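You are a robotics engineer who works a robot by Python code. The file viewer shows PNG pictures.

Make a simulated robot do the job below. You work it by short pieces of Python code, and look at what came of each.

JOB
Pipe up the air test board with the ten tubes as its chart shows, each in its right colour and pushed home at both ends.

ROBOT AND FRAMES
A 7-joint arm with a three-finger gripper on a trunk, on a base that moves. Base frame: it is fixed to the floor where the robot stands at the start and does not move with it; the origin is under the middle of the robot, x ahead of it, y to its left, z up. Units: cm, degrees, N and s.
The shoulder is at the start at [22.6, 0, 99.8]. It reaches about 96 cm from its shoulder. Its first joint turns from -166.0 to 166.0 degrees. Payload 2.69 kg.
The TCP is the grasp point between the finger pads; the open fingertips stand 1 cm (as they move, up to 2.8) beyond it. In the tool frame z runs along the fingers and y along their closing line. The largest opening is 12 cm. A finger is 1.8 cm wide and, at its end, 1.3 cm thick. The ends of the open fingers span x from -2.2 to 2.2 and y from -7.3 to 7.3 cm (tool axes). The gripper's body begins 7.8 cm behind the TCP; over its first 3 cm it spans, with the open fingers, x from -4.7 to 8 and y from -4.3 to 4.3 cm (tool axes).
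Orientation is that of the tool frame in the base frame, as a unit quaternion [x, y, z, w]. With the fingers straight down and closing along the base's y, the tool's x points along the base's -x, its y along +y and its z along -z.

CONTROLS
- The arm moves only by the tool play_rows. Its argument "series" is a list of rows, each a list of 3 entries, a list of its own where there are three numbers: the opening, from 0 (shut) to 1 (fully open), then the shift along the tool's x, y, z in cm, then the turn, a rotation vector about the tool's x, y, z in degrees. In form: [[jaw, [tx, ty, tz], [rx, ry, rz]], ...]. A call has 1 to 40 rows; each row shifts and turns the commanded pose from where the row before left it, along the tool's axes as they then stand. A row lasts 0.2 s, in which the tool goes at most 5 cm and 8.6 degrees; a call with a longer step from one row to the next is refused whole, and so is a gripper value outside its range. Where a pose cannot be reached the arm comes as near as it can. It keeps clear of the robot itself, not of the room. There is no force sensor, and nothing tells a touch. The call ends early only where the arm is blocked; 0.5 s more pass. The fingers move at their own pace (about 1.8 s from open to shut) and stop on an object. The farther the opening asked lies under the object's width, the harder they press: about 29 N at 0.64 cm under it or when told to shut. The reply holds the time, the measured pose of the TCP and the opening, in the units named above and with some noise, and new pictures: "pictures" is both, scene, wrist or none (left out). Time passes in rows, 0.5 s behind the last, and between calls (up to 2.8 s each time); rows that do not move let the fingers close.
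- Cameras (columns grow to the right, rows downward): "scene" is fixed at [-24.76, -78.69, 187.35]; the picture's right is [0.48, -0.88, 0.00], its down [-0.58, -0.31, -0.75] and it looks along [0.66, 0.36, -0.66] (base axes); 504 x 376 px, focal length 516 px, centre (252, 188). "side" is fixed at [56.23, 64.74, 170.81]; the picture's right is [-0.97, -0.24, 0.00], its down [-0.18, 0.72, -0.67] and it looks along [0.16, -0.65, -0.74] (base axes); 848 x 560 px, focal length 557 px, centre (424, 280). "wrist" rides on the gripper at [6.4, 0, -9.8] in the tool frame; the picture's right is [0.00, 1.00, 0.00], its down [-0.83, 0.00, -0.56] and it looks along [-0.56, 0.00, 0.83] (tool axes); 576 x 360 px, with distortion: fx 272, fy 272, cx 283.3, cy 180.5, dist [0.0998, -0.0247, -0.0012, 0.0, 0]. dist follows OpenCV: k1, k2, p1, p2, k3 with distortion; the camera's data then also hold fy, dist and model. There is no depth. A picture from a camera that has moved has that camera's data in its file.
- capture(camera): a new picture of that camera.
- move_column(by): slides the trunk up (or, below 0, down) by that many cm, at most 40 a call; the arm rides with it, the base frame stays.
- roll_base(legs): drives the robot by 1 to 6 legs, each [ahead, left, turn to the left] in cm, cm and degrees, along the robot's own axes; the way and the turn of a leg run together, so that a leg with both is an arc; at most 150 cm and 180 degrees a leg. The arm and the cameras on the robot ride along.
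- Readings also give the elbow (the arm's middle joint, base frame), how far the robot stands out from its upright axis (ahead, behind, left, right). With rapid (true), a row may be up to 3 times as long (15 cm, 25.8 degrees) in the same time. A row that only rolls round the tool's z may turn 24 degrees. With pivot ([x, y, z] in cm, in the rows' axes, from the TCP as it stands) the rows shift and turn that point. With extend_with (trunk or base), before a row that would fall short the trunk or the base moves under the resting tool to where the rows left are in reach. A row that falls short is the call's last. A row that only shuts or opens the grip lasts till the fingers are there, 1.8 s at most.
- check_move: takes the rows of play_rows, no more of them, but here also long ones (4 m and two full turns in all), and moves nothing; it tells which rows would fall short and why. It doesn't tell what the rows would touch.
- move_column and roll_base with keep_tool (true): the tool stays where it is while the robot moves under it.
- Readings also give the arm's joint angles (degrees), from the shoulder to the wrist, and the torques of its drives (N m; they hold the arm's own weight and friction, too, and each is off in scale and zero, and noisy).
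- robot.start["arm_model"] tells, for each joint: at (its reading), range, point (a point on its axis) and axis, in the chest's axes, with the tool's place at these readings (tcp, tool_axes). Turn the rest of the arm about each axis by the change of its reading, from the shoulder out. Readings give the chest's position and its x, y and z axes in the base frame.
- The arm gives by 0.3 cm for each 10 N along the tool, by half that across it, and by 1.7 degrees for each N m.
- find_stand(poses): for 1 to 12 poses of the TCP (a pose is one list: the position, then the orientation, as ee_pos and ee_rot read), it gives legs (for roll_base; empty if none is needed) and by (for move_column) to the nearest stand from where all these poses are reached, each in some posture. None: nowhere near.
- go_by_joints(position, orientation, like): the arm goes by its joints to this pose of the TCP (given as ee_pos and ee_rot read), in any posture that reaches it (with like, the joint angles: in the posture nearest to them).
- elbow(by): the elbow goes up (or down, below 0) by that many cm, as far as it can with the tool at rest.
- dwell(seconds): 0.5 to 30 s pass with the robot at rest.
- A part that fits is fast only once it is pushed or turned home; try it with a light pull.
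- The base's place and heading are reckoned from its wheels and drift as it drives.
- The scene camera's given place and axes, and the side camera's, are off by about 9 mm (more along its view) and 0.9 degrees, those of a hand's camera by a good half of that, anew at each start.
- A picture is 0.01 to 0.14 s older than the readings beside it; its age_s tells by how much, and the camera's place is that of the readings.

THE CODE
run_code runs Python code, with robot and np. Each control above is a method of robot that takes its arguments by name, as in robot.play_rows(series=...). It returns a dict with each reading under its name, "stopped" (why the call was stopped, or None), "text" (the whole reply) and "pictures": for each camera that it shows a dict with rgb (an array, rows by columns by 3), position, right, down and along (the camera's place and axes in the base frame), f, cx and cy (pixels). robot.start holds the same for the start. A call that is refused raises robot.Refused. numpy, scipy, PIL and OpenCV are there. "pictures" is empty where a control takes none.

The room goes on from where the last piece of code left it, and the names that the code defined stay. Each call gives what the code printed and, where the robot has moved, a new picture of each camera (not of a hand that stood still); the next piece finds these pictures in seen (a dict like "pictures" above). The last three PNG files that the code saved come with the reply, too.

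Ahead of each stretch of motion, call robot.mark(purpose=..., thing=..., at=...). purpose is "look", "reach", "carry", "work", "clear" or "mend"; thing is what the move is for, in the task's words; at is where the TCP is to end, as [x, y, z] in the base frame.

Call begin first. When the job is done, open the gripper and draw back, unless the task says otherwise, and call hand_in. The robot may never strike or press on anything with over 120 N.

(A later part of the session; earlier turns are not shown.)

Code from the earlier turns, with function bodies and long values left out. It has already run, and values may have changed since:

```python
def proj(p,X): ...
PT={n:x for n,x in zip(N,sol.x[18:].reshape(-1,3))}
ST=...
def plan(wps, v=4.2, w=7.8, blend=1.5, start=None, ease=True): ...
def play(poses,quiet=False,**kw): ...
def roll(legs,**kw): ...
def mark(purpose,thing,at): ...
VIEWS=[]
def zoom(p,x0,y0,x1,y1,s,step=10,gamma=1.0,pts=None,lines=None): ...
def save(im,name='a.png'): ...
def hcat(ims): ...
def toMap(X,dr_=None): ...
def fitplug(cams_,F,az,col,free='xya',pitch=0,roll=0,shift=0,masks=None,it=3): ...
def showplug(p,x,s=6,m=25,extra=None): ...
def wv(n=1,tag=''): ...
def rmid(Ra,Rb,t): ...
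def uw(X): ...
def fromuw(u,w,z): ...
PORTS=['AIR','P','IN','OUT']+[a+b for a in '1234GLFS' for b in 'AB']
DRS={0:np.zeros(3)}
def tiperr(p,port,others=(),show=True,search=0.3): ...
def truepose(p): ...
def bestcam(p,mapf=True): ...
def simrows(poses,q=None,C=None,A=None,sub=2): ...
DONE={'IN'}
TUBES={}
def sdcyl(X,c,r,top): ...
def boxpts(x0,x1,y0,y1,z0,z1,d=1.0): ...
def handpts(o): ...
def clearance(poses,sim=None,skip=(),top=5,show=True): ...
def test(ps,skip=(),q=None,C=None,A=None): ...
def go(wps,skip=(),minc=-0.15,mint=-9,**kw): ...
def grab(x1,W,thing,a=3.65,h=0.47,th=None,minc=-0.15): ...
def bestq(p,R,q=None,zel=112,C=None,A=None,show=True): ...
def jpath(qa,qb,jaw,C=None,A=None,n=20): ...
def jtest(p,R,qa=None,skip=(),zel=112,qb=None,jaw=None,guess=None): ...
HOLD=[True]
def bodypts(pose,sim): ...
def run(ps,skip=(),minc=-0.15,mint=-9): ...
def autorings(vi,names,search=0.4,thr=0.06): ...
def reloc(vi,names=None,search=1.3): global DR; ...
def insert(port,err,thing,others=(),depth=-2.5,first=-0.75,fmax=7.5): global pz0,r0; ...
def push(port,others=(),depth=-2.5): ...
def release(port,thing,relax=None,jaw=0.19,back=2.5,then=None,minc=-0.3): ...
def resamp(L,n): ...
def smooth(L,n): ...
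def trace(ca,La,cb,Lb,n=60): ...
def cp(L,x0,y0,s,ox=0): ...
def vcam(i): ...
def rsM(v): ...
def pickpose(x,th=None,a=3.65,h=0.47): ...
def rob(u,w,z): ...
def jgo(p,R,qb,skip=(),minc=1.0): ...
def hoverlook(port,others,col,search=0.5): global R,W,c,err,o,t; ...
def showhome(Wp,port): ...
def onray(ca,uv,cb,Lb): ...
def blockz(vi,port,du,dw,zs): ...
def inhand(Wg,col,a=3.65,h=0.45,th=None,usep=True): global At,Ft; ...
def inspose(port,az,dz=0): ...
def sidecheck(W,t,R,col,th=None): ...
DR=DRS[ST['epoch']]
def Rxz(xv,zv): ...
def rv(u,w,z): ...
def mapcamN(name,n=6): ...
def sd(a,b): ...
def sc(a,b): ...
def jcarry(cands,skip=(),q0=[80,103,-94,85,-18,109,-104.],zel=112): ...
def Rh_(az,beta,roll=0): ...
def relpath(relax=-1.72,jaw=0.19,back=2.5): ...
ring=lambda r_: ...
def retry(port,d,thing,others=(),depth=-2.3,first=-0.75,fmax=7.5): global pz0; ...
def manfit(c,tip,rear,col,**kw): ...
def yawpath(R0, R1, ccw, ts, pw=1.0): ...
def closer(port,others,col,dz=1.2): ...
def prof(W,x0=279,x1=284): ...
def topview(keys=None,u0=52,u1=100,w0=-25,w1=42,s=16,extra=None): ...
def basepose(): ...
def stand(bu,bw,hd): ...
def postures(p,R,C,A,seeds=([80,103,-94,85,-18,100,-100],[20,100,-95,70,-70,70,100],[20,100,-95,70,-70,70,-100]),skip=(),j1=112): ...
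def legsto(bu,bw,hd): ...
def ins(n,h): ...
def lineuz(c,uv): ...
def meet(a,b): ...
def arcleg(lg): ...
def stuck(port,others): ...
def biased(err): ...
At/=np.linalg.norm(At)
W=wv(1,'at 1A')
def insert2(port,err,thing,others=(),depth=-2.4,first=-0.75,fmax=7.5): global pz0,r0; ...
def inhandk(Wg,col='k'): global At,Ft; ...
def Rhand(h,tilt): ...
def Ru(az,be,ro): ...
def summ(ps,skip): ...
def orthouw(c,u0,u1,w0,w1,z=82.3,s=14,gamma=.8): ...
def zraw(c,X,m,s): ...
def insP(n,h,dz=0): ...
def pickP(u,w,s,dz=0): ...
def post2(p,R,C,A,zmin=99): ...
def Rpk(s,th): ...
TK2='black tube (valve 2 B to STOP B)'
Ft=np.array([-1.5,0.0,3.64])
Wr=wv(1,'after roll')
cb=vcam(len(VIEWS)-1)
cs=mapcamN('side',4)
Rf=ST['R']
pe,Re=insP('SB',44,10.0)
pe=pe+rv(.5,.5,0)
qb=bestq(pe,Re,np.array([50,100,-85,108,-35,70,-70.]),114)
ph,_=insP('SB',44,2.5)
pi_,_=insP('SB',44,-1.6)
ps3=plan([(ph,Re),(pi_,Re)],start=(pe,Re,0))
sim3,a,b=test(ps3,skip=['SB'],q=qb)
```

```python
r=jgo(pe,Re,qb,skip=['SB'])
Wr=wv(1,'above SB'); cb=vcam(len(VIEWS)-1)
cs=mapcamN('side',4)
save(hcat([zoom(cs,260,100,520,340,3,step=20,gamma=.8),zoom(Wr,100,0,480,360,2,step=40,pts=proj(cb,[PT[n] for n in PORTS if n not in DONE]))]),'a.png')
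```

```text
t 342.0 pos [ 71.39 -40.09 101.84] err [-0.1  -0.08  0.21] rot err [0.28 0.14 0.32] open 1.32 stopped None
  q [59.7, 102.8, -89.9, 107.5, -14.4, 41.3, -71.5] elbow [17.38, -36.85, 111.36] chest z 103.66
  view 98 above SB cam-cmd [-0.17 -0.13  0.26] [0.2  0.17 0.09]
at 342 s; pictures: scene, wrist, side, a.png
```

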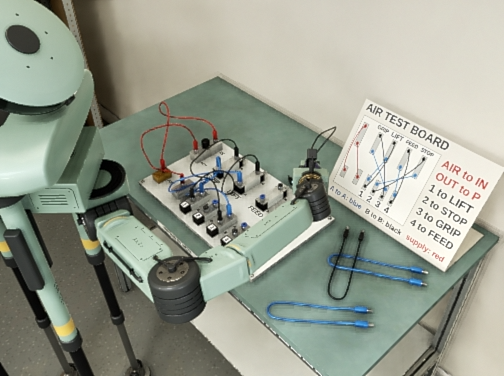

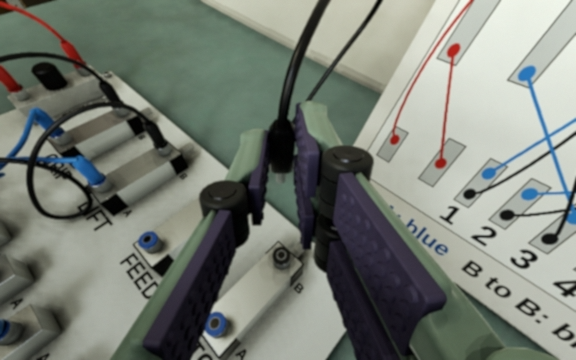

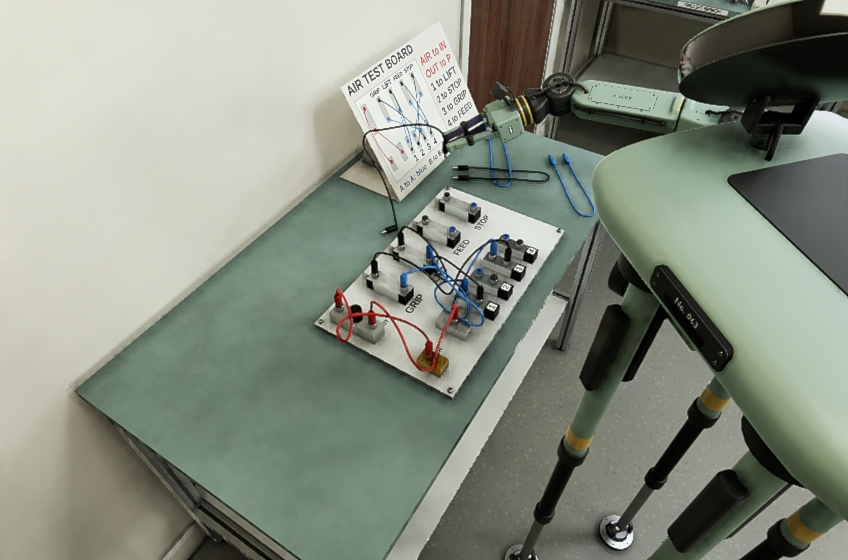

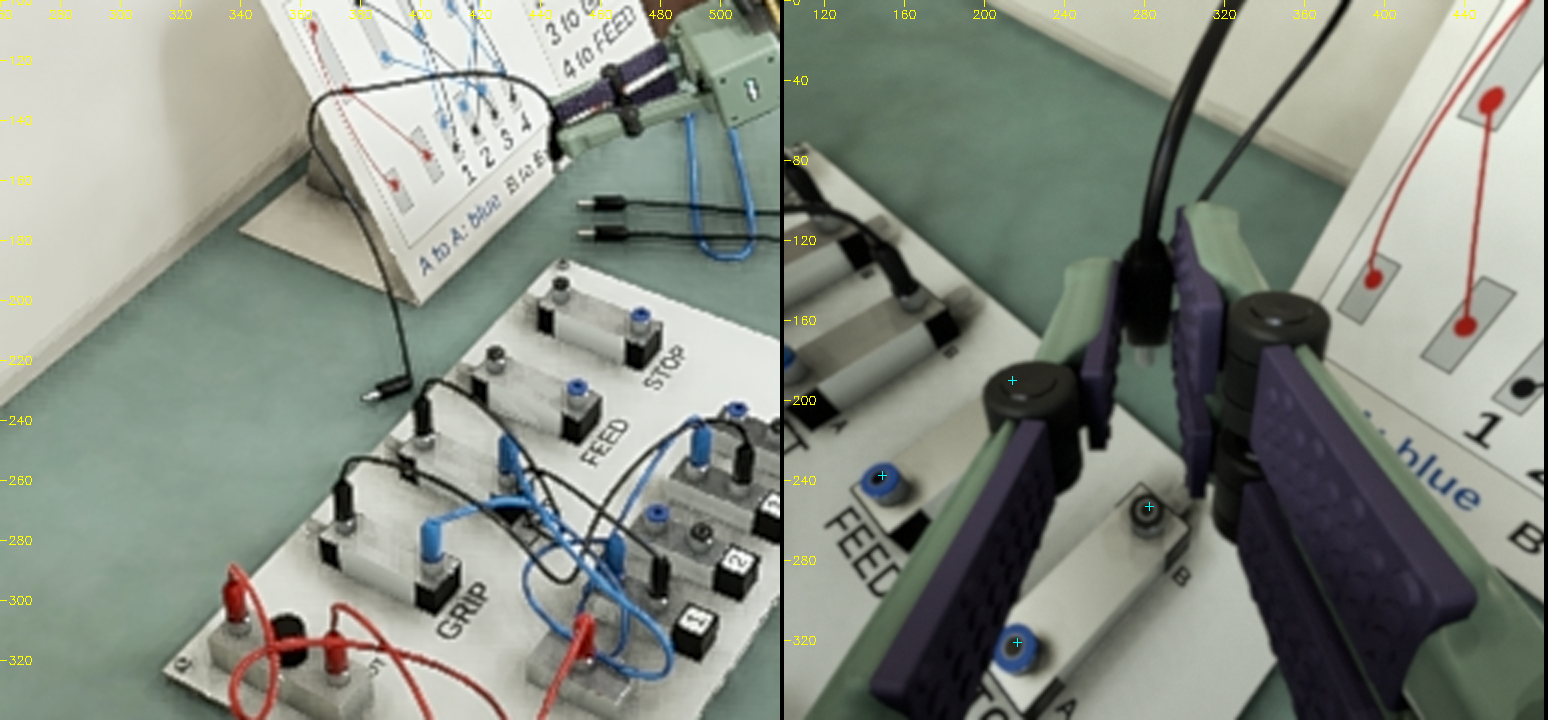

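```python
reloc(len(VIEWS)-1,['SB','SA','FA'],search=.8)
im=inhandk(Wr); Ft[1]=0.0
pe,Re=insP('SB',44,2.2); t,R=truepose(Wr); pe=pe-(t-ST['p'])*[1,1,0]*.7
r=go([(pe,Re)],skip=['SB'],v=3.0)
hoverlook('SB',['SA','FA'],'k')
cs=mapcamN('side',4); save(hcat([zoom(cs,320,120,500,280,5,step=20,gamma=.8),im]),'b.png')
```

```text
rings ['SB', 'SA', 'FA']
  drift [1.05 1.14 1.3 ] -> [ 1.16  1.1   1.4  -0.02 -0.02 -0.  ] res 0.09882599842589457
  in hand [-1.54 -0.12  3.63] 0.86 pitch free [-1.31 -0.15  3.55] [-2.09 11.44] 0.87
  Ft [-1.58 -0.07  3.69]
  sim: min elbow z 106.9, end elbow [ 16.78 -37.12 106.9 ], end q [ 60.  96. -97. 109. -19.  39. -78.], margins [104.  22.  50.  38. 145.  75.  94.], reach err 0.00
  clear(5 rows): c4 3.8 plug@4; SA 6.3 tip@4; board 6.5 plug@4; table 7.7 plug@4; c3 8.8 plug@4
t 344.1 pos [ 70.85 -40.22  94.37] err [ 0.1  -0.02  0.45] rot err [0.28 0.14 0.41] open 1.32 stopped None
  q [59.8, 96.0, -96.3, 108.5, -18.6, 39.0, -77.1] elbow [16.59, -37.06, 107.37] chest z 103.8
  view 99 over SB cam-cmd [-0.14 -0.1   0.19] [0.15 0.07 0.17]
  ring SB [281.9  203.47] 0.043  ring SA [200.3  290.11] 0.454  ring FA [106.45 184.41] 0.012
  pnp [ 0.05 -0.03  0.15  0.01 -0.01 -0.01] 0.03 tip-port (u,w,z) [ 0.01 -0.04  2.54] axis [-0.  0. -1.]
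at 344 s; pictures: scene, wrist, side, a.png, b.png
```

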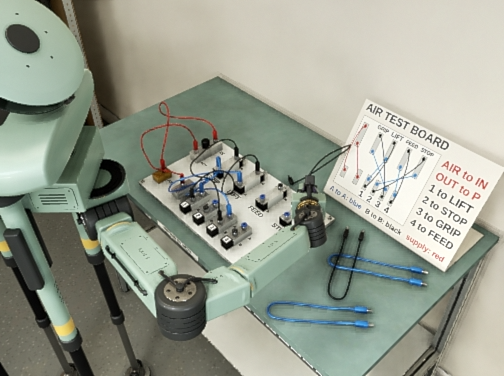

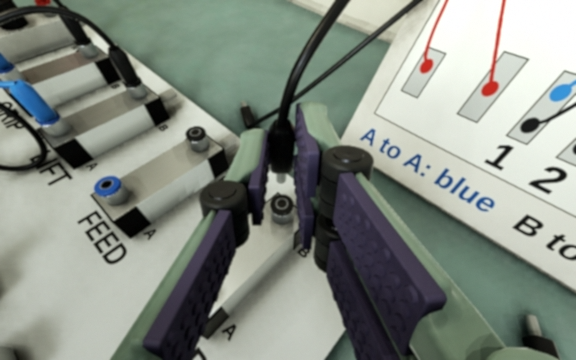

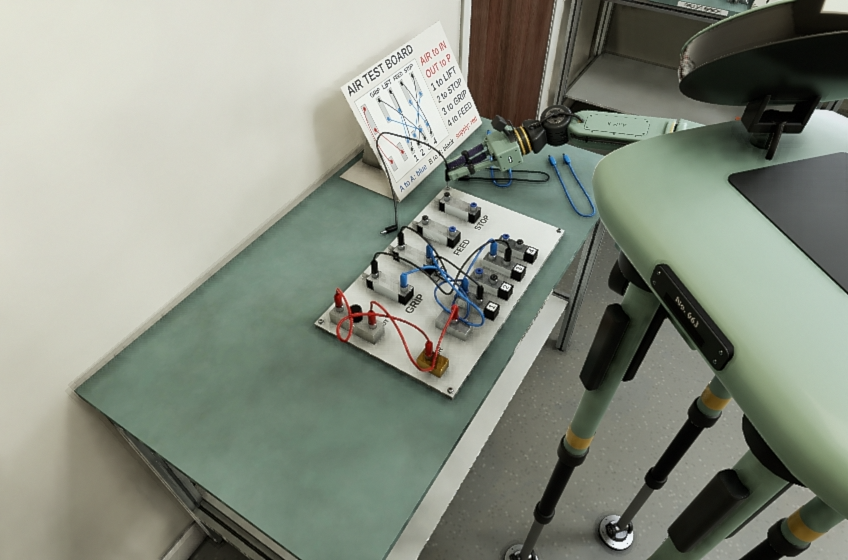

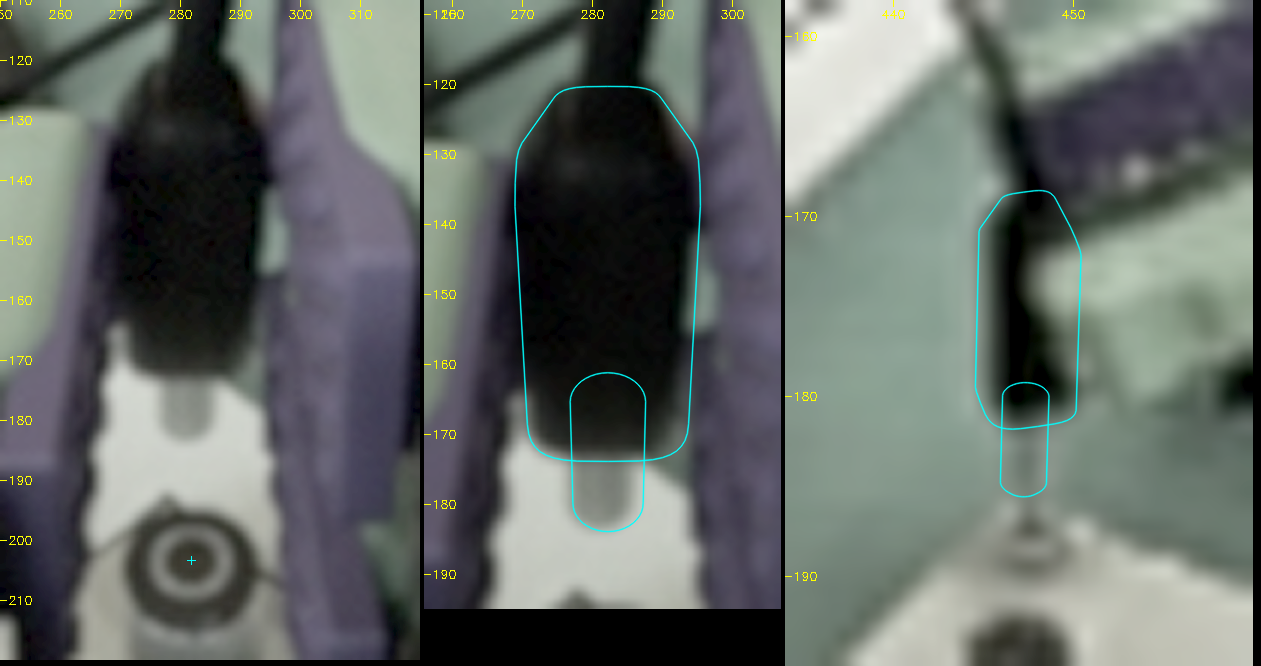

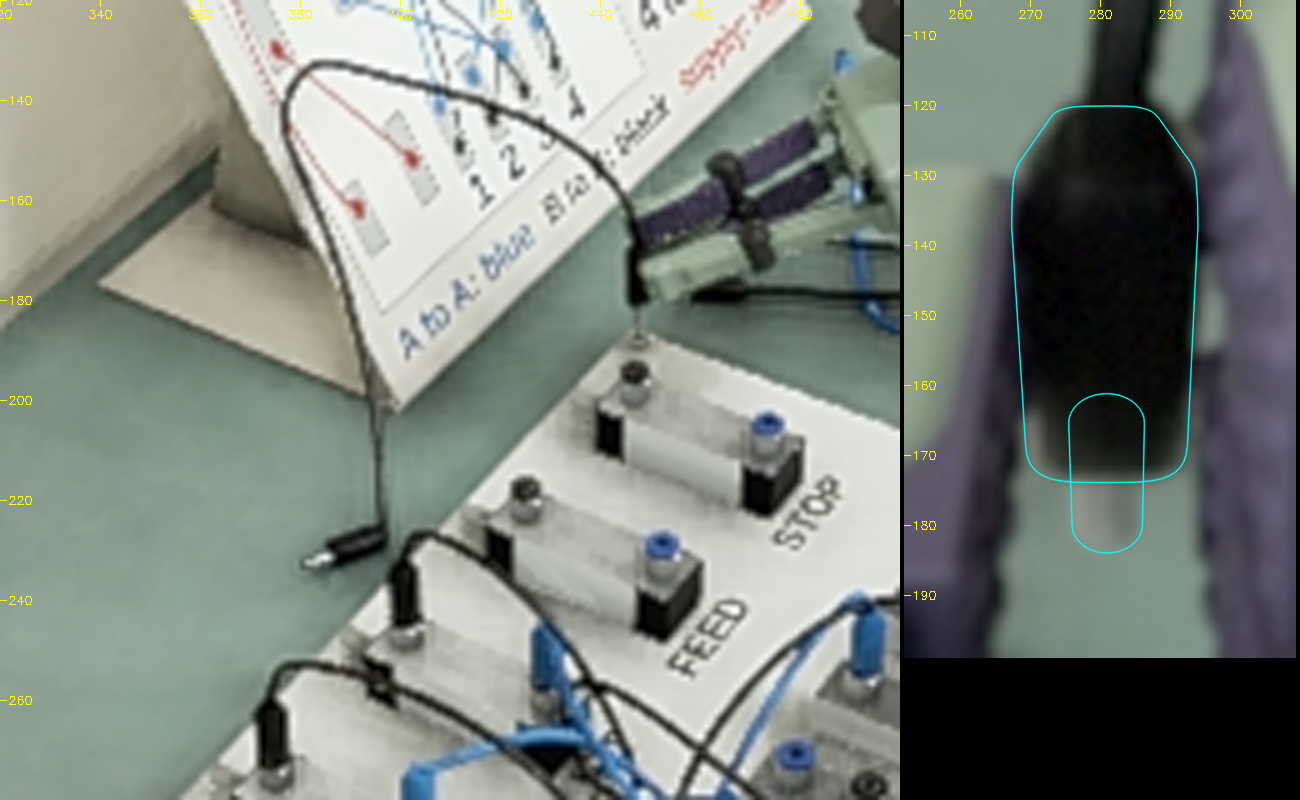

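```python
Ft=np.array([-1.54,-0.05,3.66])
err,c,t,R,o=tiperr(W,'SB',['FA'],search=.3)
Wp=insert('SB',biased(err),TK2,depth=-2.4); showhome(Wp,'SB')
cs=mapcamN('side',6); sc_=mapcamN('scene',6); save(hcat([zoom(cs,320,120,500,280,5,step=20,gamma=.8),zoom(sc_,260,130,380,250,6,step=20,gamma=.8)]),'b.png')
```

```text
ring SB [281.9  203.47] 0.043  ring FA [106.45 184.41] 0.012
  pnp [ 0.05 -0.03  0.15  0.01 -0.01 -0.01] 0.03 tip-port (u,w,z) [-0.03 -0.01  2.6 ] axis [-0.  0. -1.]
  entered: F [ 0.62  1.07 -3.03] err [-0.05 -0.04  0.56] open 1.32
  pushed: F [  0.77   1.47 -20.56] err [-0.01  0.12  1.22] open 1.32
  view 100 home SB cam-cmd [-0.23 -0.12  1.12] [ 0.29 -1.29 -0.08]
at 347 s; pictures: scene, wrist, side, a.png, b.png
```

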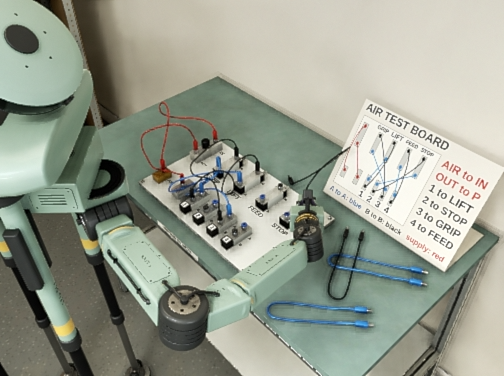

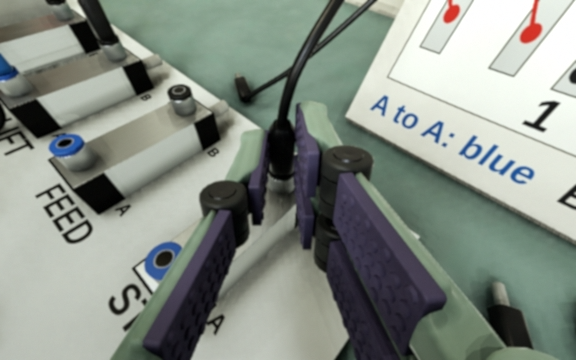

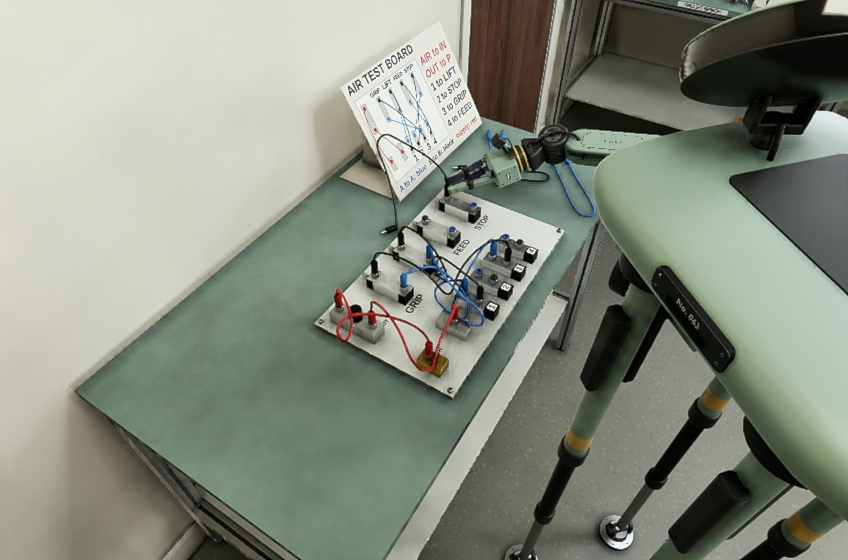

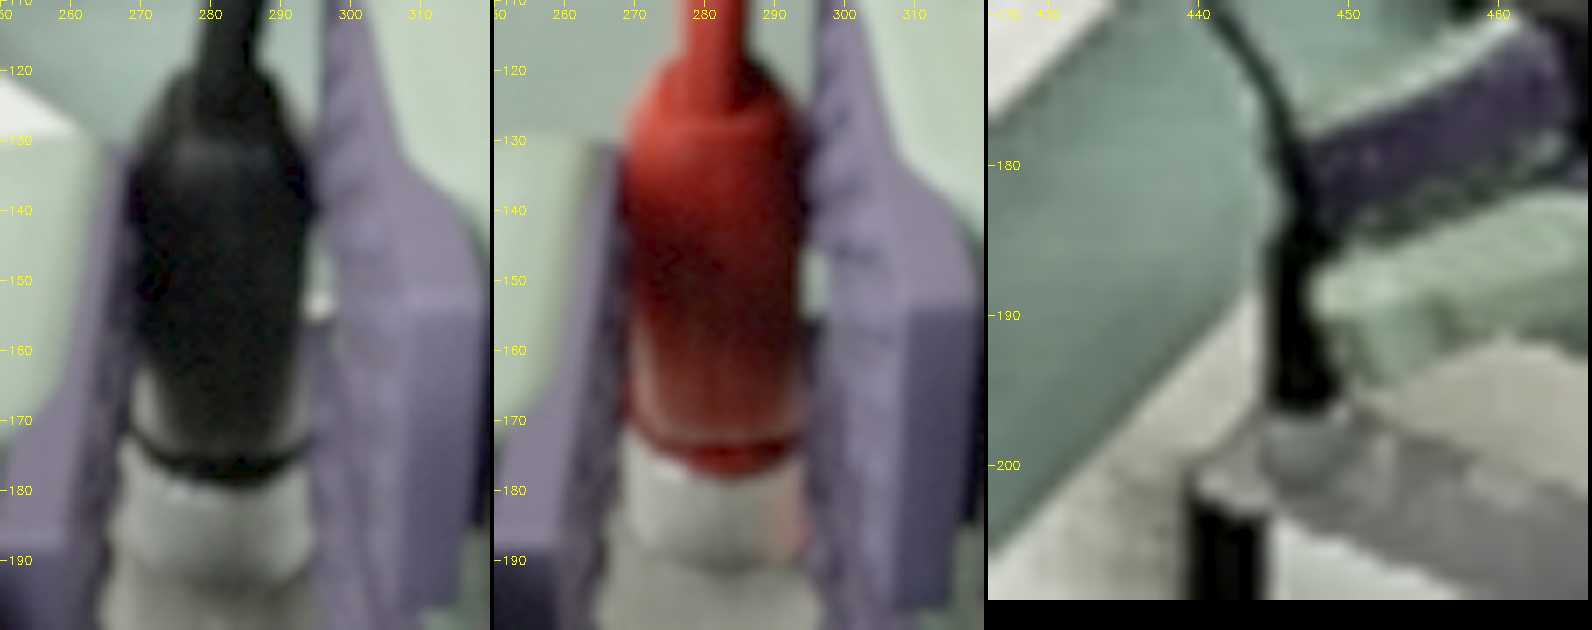

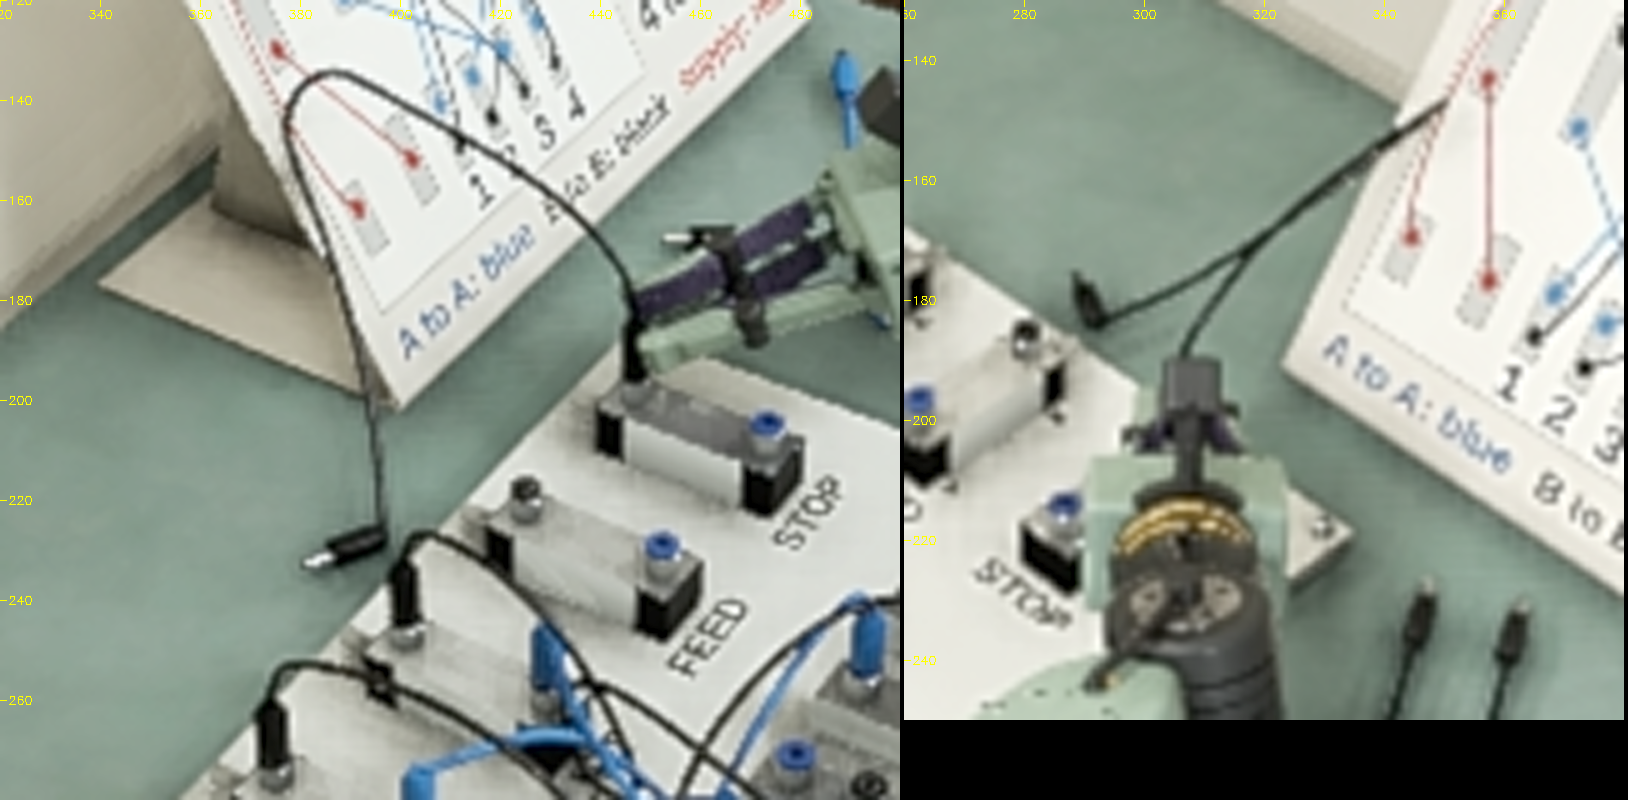

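```python
TB4='blue tube (valve 4 A to FEED A)'
xb=manfit(sc_,proj(sc_,[fromuw(71.5,-45.7,82.5)])[0],proj(sc_,[fromuw(68.5,-42.3,82.5)])[0],'b')
save(showplug(sc_,xb,12,12),'a.png')
# keep the parked tube in my clearance model
TUBES['k2']=resamp(np.array([[83.6,-11.7,90.6],[85,-11.5,94],[90,-11,97.5],[97,-10.5,99.5],[102,-10,99],[102,-7.5,96],[97,-4,89],[91.5,-.5,83]]),40)
pp,Rp=pickpose(xb); pre,w0,bk=relpath(); R_=ST['R']
Rs=yawpath(R_,Rp,True,[.3,.75])
then=[(w0[0]+bk*2+rv(0,-3,5),Rs[0],.22),(pp+rv(2,8,10),Rs[1]),(pp+[0,0,6],Rp),(pp+[0,0,3],Rp)]
DONE.add('SB'); HOLD[0]=False
ps=pre+plan([w0]+then,start=pre[-1],v=3.8,blend=1.0)
sim,a,b=test(ps,skip=['SB']); clearance(ps[5:],sim[5:],top=7)
DONE.discard('SB'); HOLD[0]=True
```

```text
fit [ 52.4  -64.96  82.55 -68.74   0.     0.  ] [ 70.45 -44.75  82.55] 0.43 len 4.53
  sim: min elbow z 104.4, end elbow [ 15.77 -35.83 111.21], end q [  62.  102.  -91.   97.  -92.   73. -135.], margins [102.  13.  46.  39.  72.  22.  36.], reach err 0.00
  clear(21 rows): ~k2 0.4 tip@0; c4 0.8 tip@1; SA 2.3 knuckle@1; table 3.1 tip@20; board 3.5 tip@0
  clear(16 rows): table 3.1 tip@15; ~k2 4.5 tip@0; SB 4.6 tip@0; SA 4.7 tip@0; c4 5.7 tip@0; board 7.2 tip@0; c3 12.6 tip@0
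at 347 s; pictures: a.png
```

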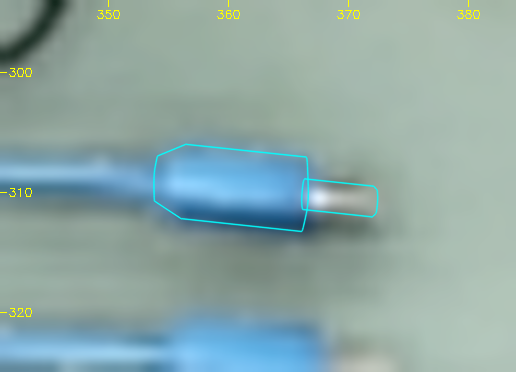

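```python
HOLD[0]=False; DONE.add('SB')
mark('clear',TK2,ps[5][0]); 
mark('reach',TB4,pp); r=play(ps)
Wh=wv(1,'over b4 first'); cb=bestcam(Wh)
x1,e,E=fitplug([cb],xb[:3],xb[3],'b',shift=14); print(x1,uw(x1[:3]),e)
save(showplug(cb,x1,6,25),'a.png')
```

```text
t 351.6 pos [ 48.61 -63.09  88.76] err [-0.17  0.12  0.34] rot err [-0.08 -0.07 -0.01] open 2.65 stopped None
  q [62.8, 104.4, -92.1, 97.5, -90.0, 71.4, -135.2] elbow [15.73, -35.44, 112.52] chest z 103.62
  view 101 over b4 first cam-cmd [0.02 0.03 0.42] [-0.08 -0.07  0.04]
[ 52.57 -64.96  82.55 -66.91   0.     0.  ] [ 70.62 -44.69  82.55] 0.46025499231967465
at 352 s; pictures: scene, wrist, side, a.png
```

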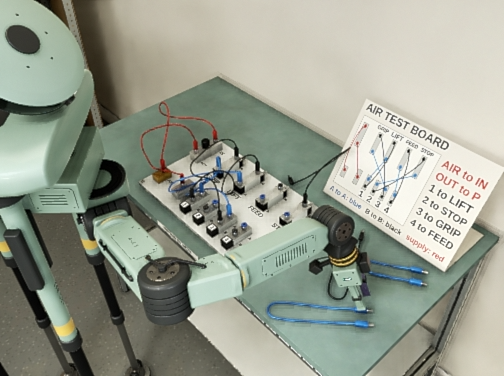

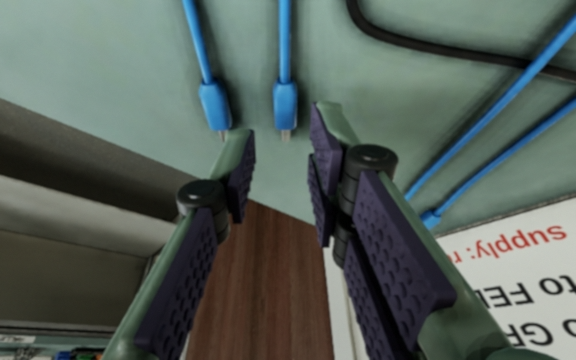

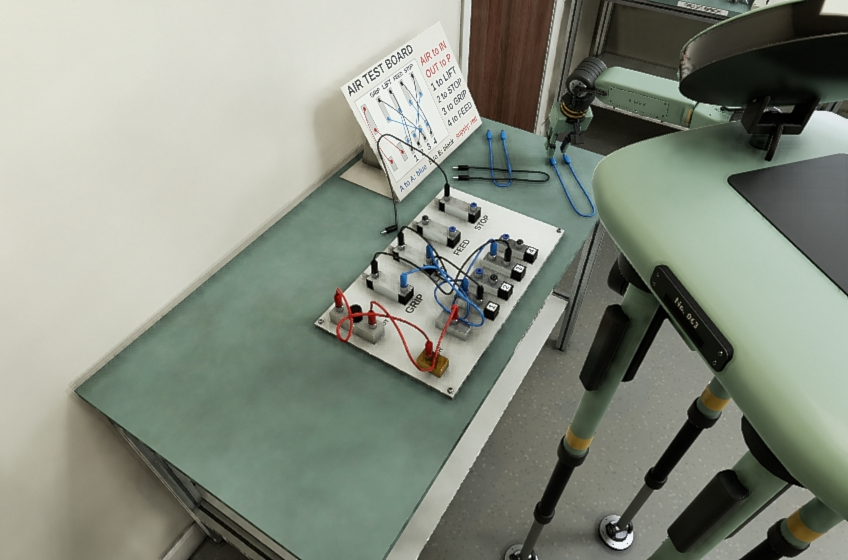

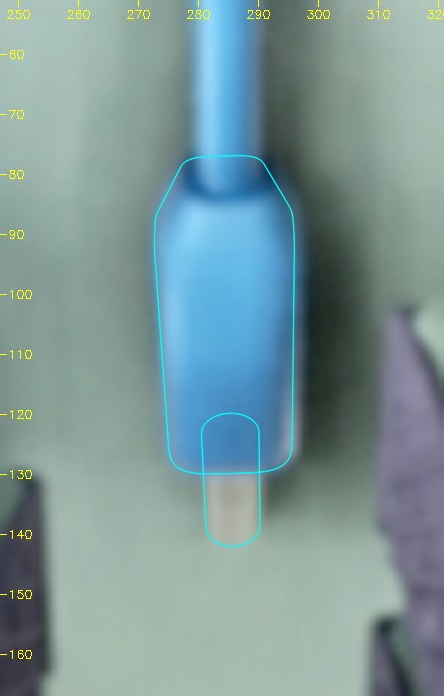

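```python
r=grab(x1,Wh,TB4,minc=-.35)
Wg=wv(1,'gripped b4 first'); im=inhand(Wg,'b'); print(Ft,At); save(im,'a.png')
R0=ST['R']; p0=ST['p']
for h in (45,55):
    pe,Re=insP('4A',h,2.2); Rs=yawpath(R0,Re,False,[.2,.6,.92],pw=.8)
    wps=[(p0+[0,0,4],R0),(rob(67,-39,99),Rs[0]),(rob(59,-27,106),Rs[1]),(rob(60,-14,102),Rs[2]),(pe+[0,0,3],Re),(pe,Re)]
    ps=plan(wps); sim,a,b=test(ps,skip=['4A']); clearance(ps[3:],sim[3:],skip=['4A'])
    print([uw(toMap(s[1][3])).round(0).tolist() for s in sim[::3]])
    pi_,_=insP('4A',h,-1.6); ps3=ps+plan([(pi_,Re,.19)],start=ps[-1]); sim3=simrows(ps3); clearance(ps3[-1:],sim3[-1:],skip=['4A'],top=7); print(uw(toMap(sim3[-1][1][3])),sim3[-1][0].round(0))
```

```text
sim: min elbow z 110.6, end elbow [ 15.87 -36.13 110.57], end q [  62.  102.  -95.   98.  -93.   69. -136.], margins [101.  20.  52.  49.  71.  44.  36.], reach err 0.00
  clear(6 rows): table -0.3 tip@3; board 16.2 cam@3; chart 21.8 tip@3; v2 23.9 upper@5; c4 23.9 cam@5
t 353.5 pos [ 48.84 -63.26  85.36] err [-0.11  0.06  0.33] rot err [ 0.04 -0.19  0.04] open 1.3 stopped None
  q [62.3, 101.9, -94.8, 97.6, -92.5, 68.9, -136.3] elbow [15.92, -36.12, 110.78] chest z 103.62
  view 102 gripped b4 first cam-cmd [-0.01  0.04  0.55] [-0.06 -0.06  0.08]
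  in hand [-1.34 -0.02  3.56] 0.53 pitch free [-1.37 -0.02  3.57] [-0.18 -2.25] 0.57
[-1.4  -0.02  3.62] [-0.94 -0.    0.34]
  sim: min elbow z 103.9, end elbow [  2.19 -24.05 103.95], end q [ 92.  91. -95. 136. -27.  45. -75.], margins [72. 13. 52. 11. 73.  8. 35.], reach err 0.00
  clear(21 rows): table 1.4 plug@0; 4B 3.3 plug@20; v4 3.8 plug@20; 3B 4.9 tip@20; 3A 5.0 tip@20
  clear(18 rows): 4B 3.3 plug@17; v4 3.8 plug@17; 3B 4.9 tip@17; 3A 5.0 tip@17; ~k3 5.4 tip@17
[[29.0, -28.0, 111.0], [32.0, -28.0, 115.0], [33.0, -27.0, 116.0], [29.0, -27.0, 117.0], [22.0, -26.0, 116.0], [15.0, -23.0, 111.0], [12.0, -22.0, 106.0]]
  clear(1 rows): v4 -0.0 plug@0; 4B 1.0 tip@0; board 2.3 plug@0; coil4 2.6 tip@0; table 3.5 plug@0; v3 3.9 tip@0; 3A 4.0 tip@0
[ 11.81 -22.14 102.07] [  91.   89. -101.  135.  -31.   44.  -78.]
  sim: min elbow z 104.4, end elbow [  4.58 -27.44 104.44], end q [ 85.  92. -95. 129. -23.  54. -81.], margins [78. 12. 52. 18. 73.  6. 35.], reach err 0.00
  clear(20 rows): table 1.4 plug@0; 4B 3.3 plug@19; v4 3.8 plug@19; 3A 5.0 plug@19; 3B 5.2 tip@19
  clear(17 rows): 4B 3.3 plug@16; v4 3.8 plug@16; 3A 5.0 plug@16; 3B 5.2 tip@16; ~b2 5.5 plug@16
[[29.0, -28.0, 111.0], [32.0, -28.0, 115.0], [33.0, -27.0, 117.0], [29.0, -27.0, 117.0], [22.0, -26.0, 115.0], [15.0, -24.0, 110.0], [15.0, -24.0, 105.0]]
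  clear(1 rows): v4 -0.0 plug@0; 4B 0.9 tip@0; board 2.3 plug@0; coil4 2.7 tip@0; table 3.5 plug@0; v3 4.2 plug@0; 3B 4.2 tip@0
[ 15.25 -24.52 102.57] [  85.   89. -100.  128.  -26.   53.  -84.]
at 354 s; pictures: scene, wrist, side, a.png
```

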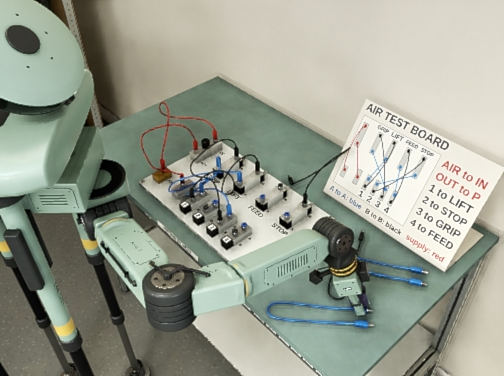

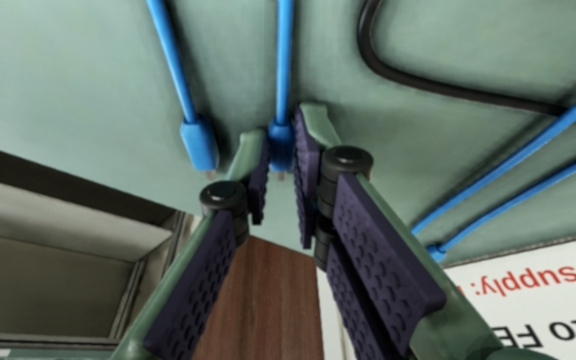

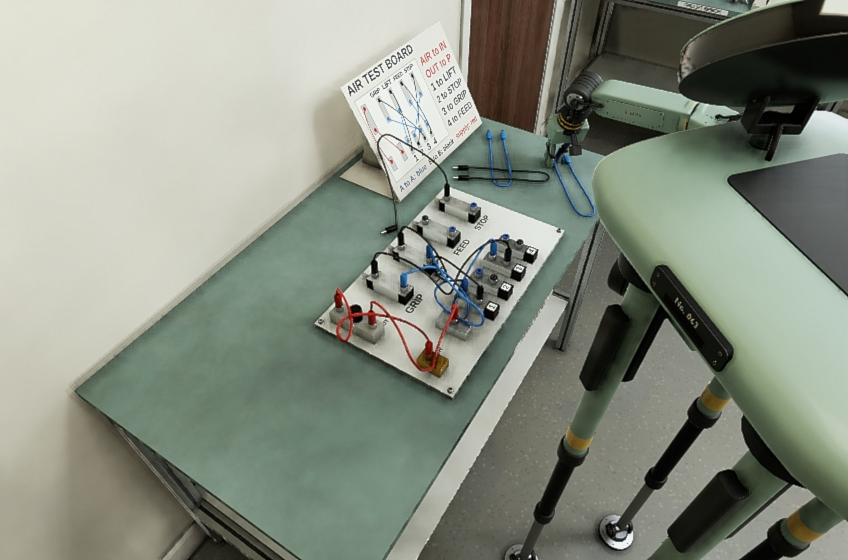

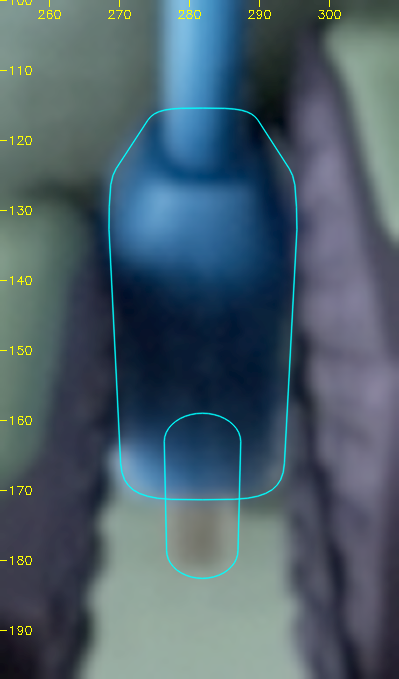

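```python
pe,Re=insP('4A',48,2.2); pe=pe-[0,0,.3]; Rs=yawpath(R0,Re,False,[.25,.7,.95],pw=.8)
wps=[(p0+[0,0,4],R0),(rob(67,-40,99),Rs[0]),(rob(59.5,-28,105),Rs[1]),(rob(60,-15,101),Rs[2]),(pe+[0,0,3],Re),(pe,Re)]
mark('carry',TB4,pe); r=go(wps,skip=['4A'])
hoverlook('4A',['FA','2A'],'b')
cs=mapcamN('side',4); sc_=mapcamN('scene',4); save(hcat([zoom(cs,420,120,620,300,4.5,step=20,gamma=.8),zoom(sc_,200,170,380,340,4.5,step=20,gamma=.8)]),'b.png')
```

```text
sim: min elbow z 105.2, end elbow [  2.95 -25.17 105.17], end q [ 89.  93. -96. 134. -24.  47. -80.], margins [73. 14. 51. 13. 73.  7. 35.], reach err 0.00
  clear(21 rows): table 1.4 plug@0; 4B 3.1 plug@20; v4 3.5 plug@20; 3B 4.9 tip@20; 3A 5.0 plug@20
t 358.2 pos [ 55.4  -29.12  93.19] err [-0.02  0.13  0.21] rot err [0.   0.08 0.18] open 1.3 stopped None
  q [89.7, 90.7, -94.9, 133.6, -26.5, 47.7, -76.7] elbow [2.63, -24.8, 103.78] chest z 104.03
  view 103 over 4A cam-cmd [-0.33  0.03 -0.01] [-0.07  0.04  0.07]
  ring 4A [282.98 194.27] 0.023  ring FA [342.39  88.17] 0.027  ring 2A [183.88 102.51] 0.02
  pnp [ 0.08 -0.08  0.06 -0.01 -0.07  0.1 ] 0.22 tip-port (u,w,z) [-0.22 -0.13  1.95] axis [ 0. -0. -1.]
at 359 s; pictures: scene, wrist, side, a.png, b.png
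```

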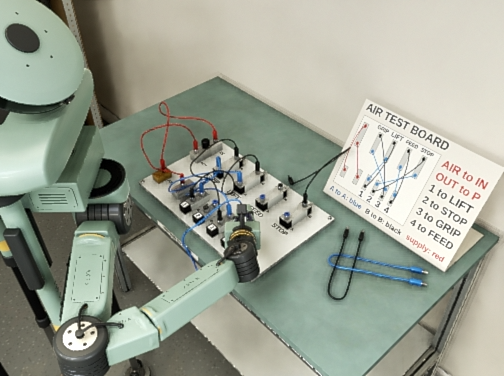

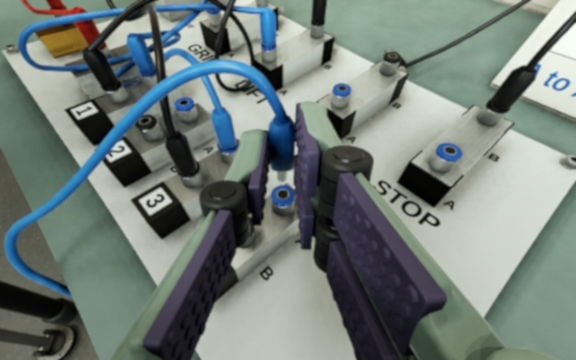

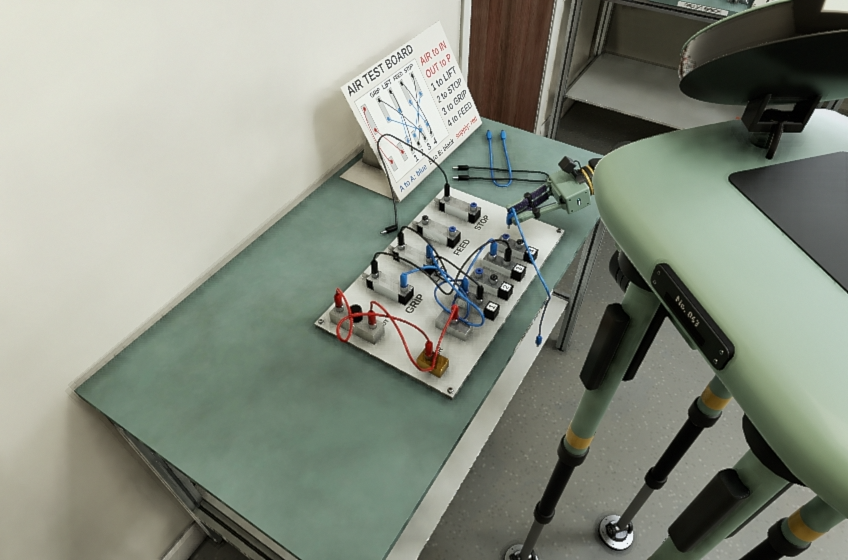

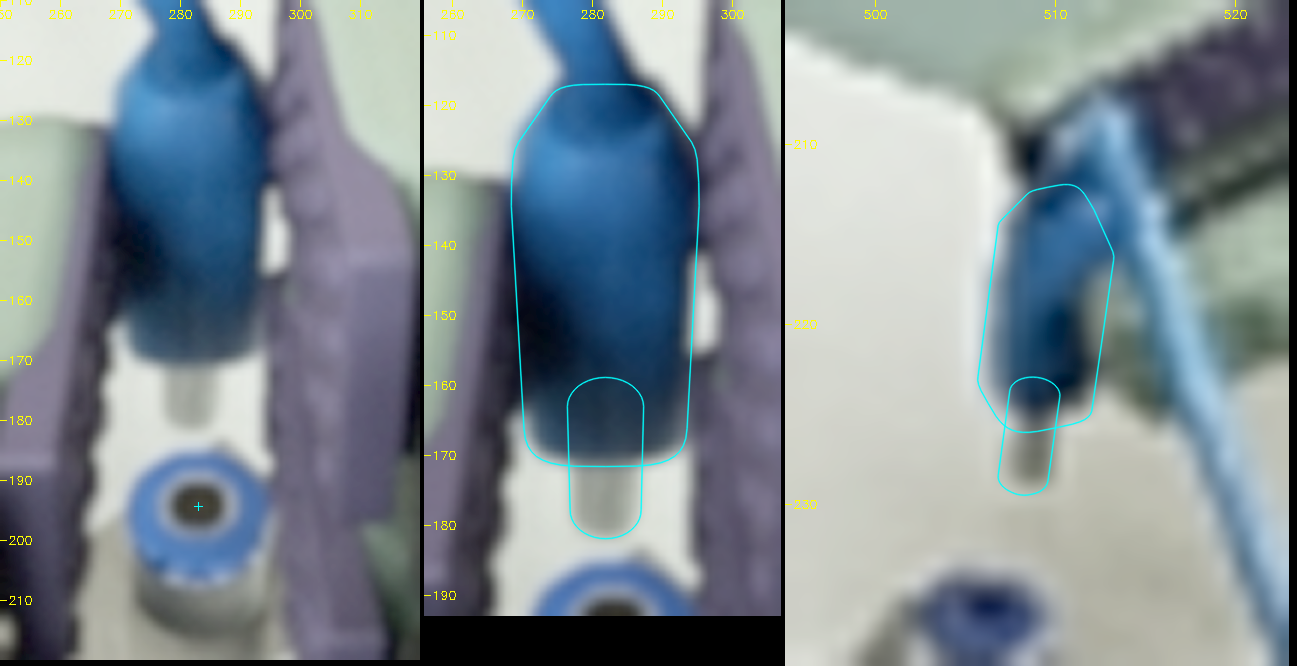

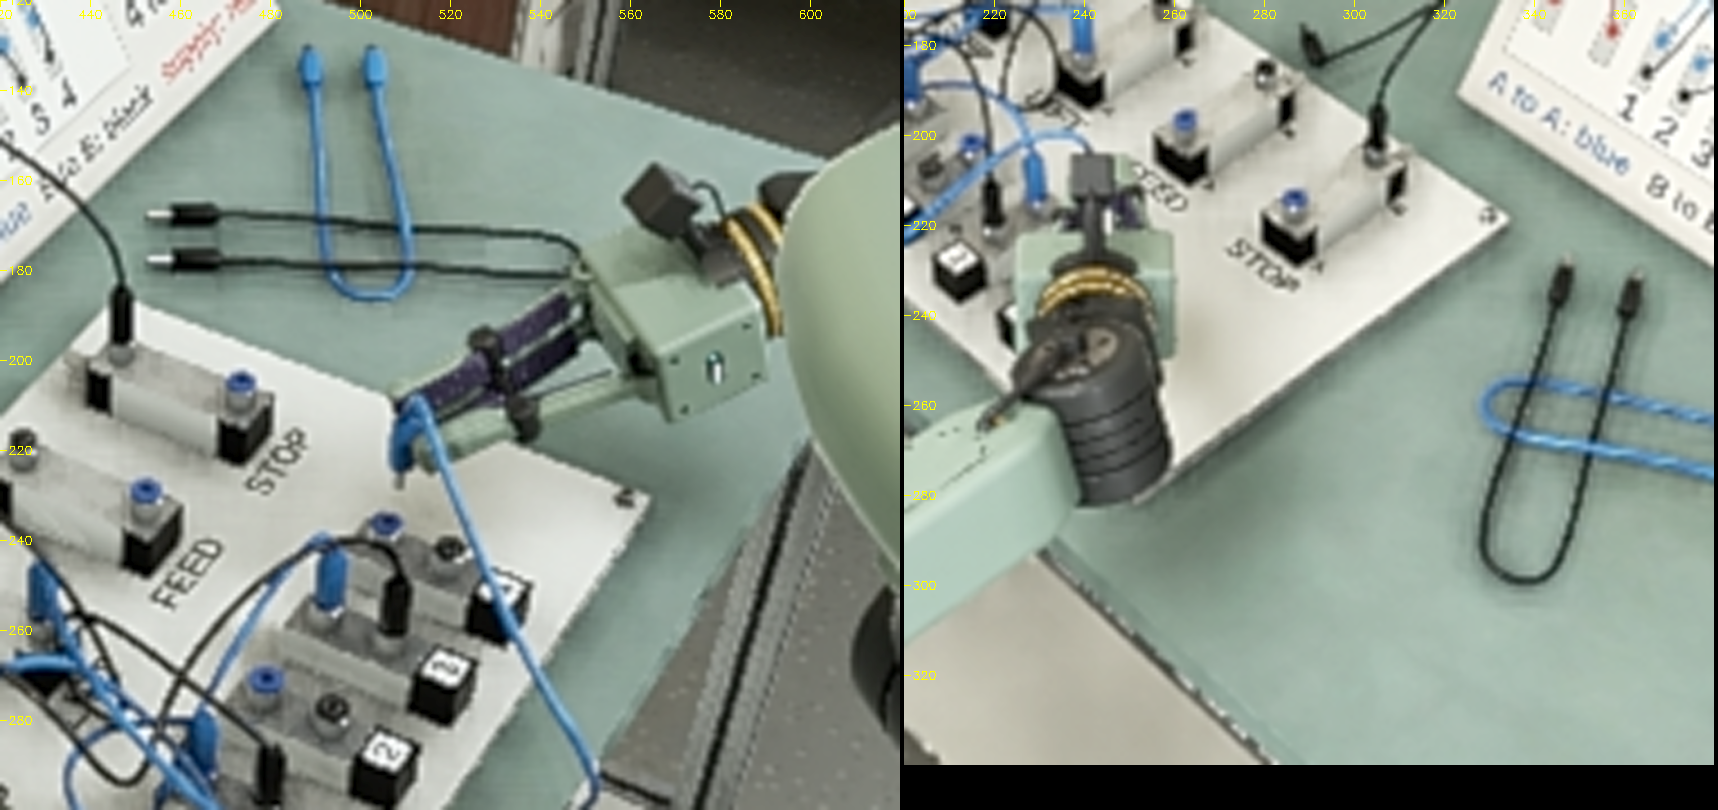

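```python
cs=mapcamN('side',8); sc_=mapcamN('scene',8)
save(hcat([zoom(cs,490,195,600,375,5,step=20,gamma=.8),zoom(sc_,150,180,260,320,6.4,step=20,gamma=.8)]),'a.png')
print(ST['last']['stands out'])
```

```text
[59.5, 30.6, 30.6, 42.7]
at 361 s; pictures: a.png
```

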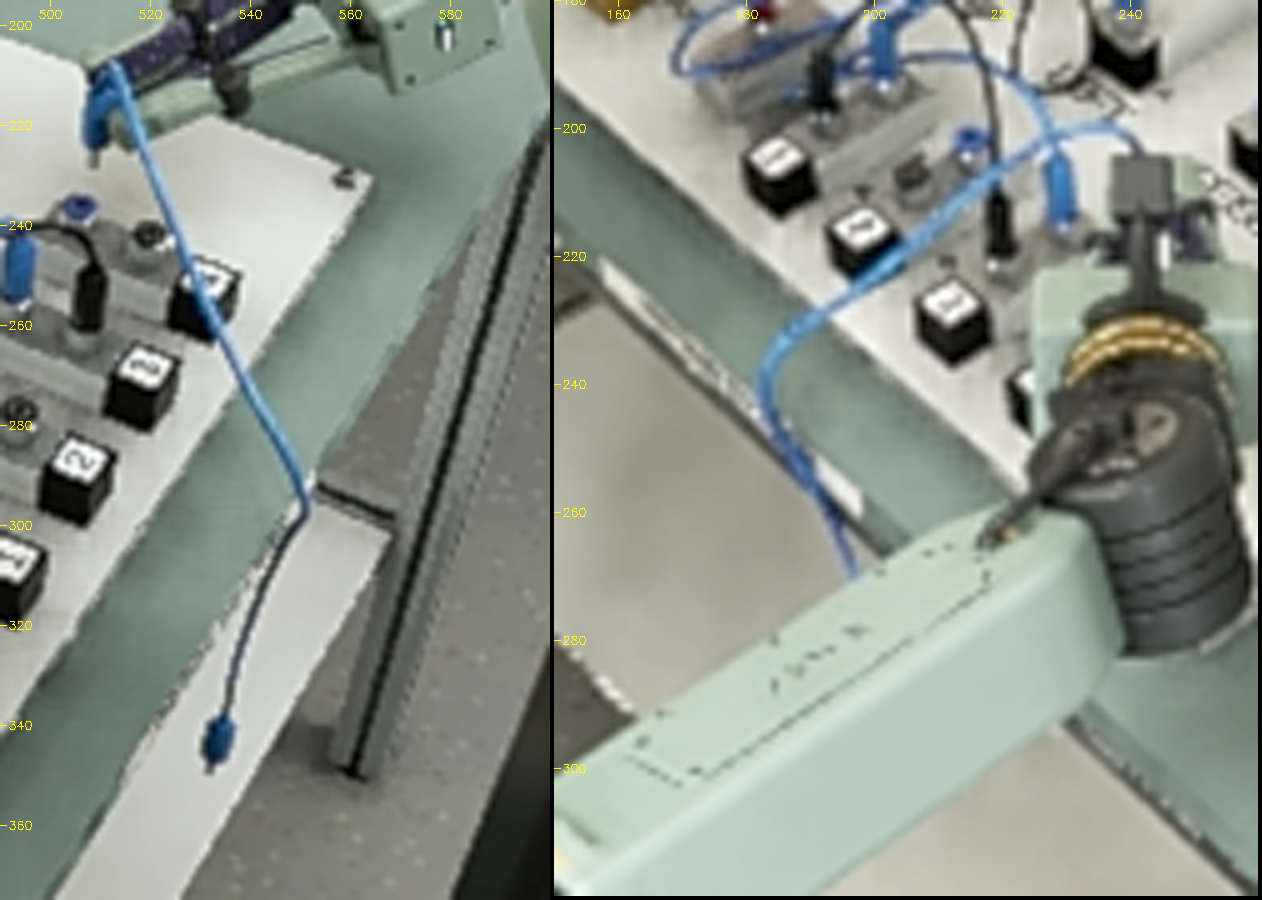

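```python
R0=ST['R']; p0=ST['p']
for (T,h,be) in [((55,-33,118),15,50),((56,-34,118),25,45),((58,-33,118),20,38)]:
    R1=Ru(h,be,0)
    wps=[(p0+[0,0,5],R0),(rob(60,-19,108),rmid(R0,R1,.5)),(rob(*T),R1)]
    ps=plan(wps); sim,a,b=test(ps,skip=['4A'])
    print([uw(toMap(s[1][3])).round(0).tolist() for s in sim[::3]], uw(toMap(sim[-1][1][5])))
```

```text
sim: min elbow z 104.8, end elbow [  5.2  -21.15 120.66], end q [ 93. 115. -63.  94. -34.  82. -41.], margins [ 64.   8.  54.  13. 130.  33.  96.], reach err 0.00
  clear(11 rows): 4B 4.5 plug@0; 3A 5.2 plug@0; v4 5.3 plug@0; 3B 5.6 tip@0; ~b2 5.8 plug@0
[[13.0, -23.0, 105.0], [10.0, -19.0, 114.0], [11.0, -16.0, 120.0], [13.0, -17.0, 121.0]] [ 40.38 -36.91 136.03]
  sim: min elbow z 104.8, end elbow [  6.2  -23.9  119.36], end q [ 88. 113. -66.  87. -29.  86. -52.], margins [ 67.  10.  54.  13. 135.  29.  96.], reach err 0.00
  clear(11 rows): 4B 4.5 plug@0; 3A 5.2 plug@0; v4 5.3 plug@0; 3B 5.6 tip@0; ~b2 5.8 plug@0
[[13.0, -23.0, 105.0], [11.0, -20.0, 113.0], [12.0, -18.0, 118.0], [15.0, -20.0, 120.0]] [ 40.91 -41.03 134.65]
  sim: min elbow z 104.8, end elbow [  4.93 -22.19 119.1 ], end q [ 92. 113. -67.  94. -25.  75. -49.], margins [ 65.  11.  54.  13. 139.  40.  96.], reach err 0.00
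  clear(11 rows): 4B 4.5 plug@0; 3A 5.2 plug@0; v4 5.3 plug@0; 3B 5.6 tip@0; ~b2 5.7 plug@0
[[13.0, -23.0, 105.0], [10.0, -20.0, 112.0], [10.0, -17.0, 117.0], [13.0, -19.0, 119.0]] [ 40.57 -39.34 132.49]
at 361 s; pictures: none, as the robot has not moved
```

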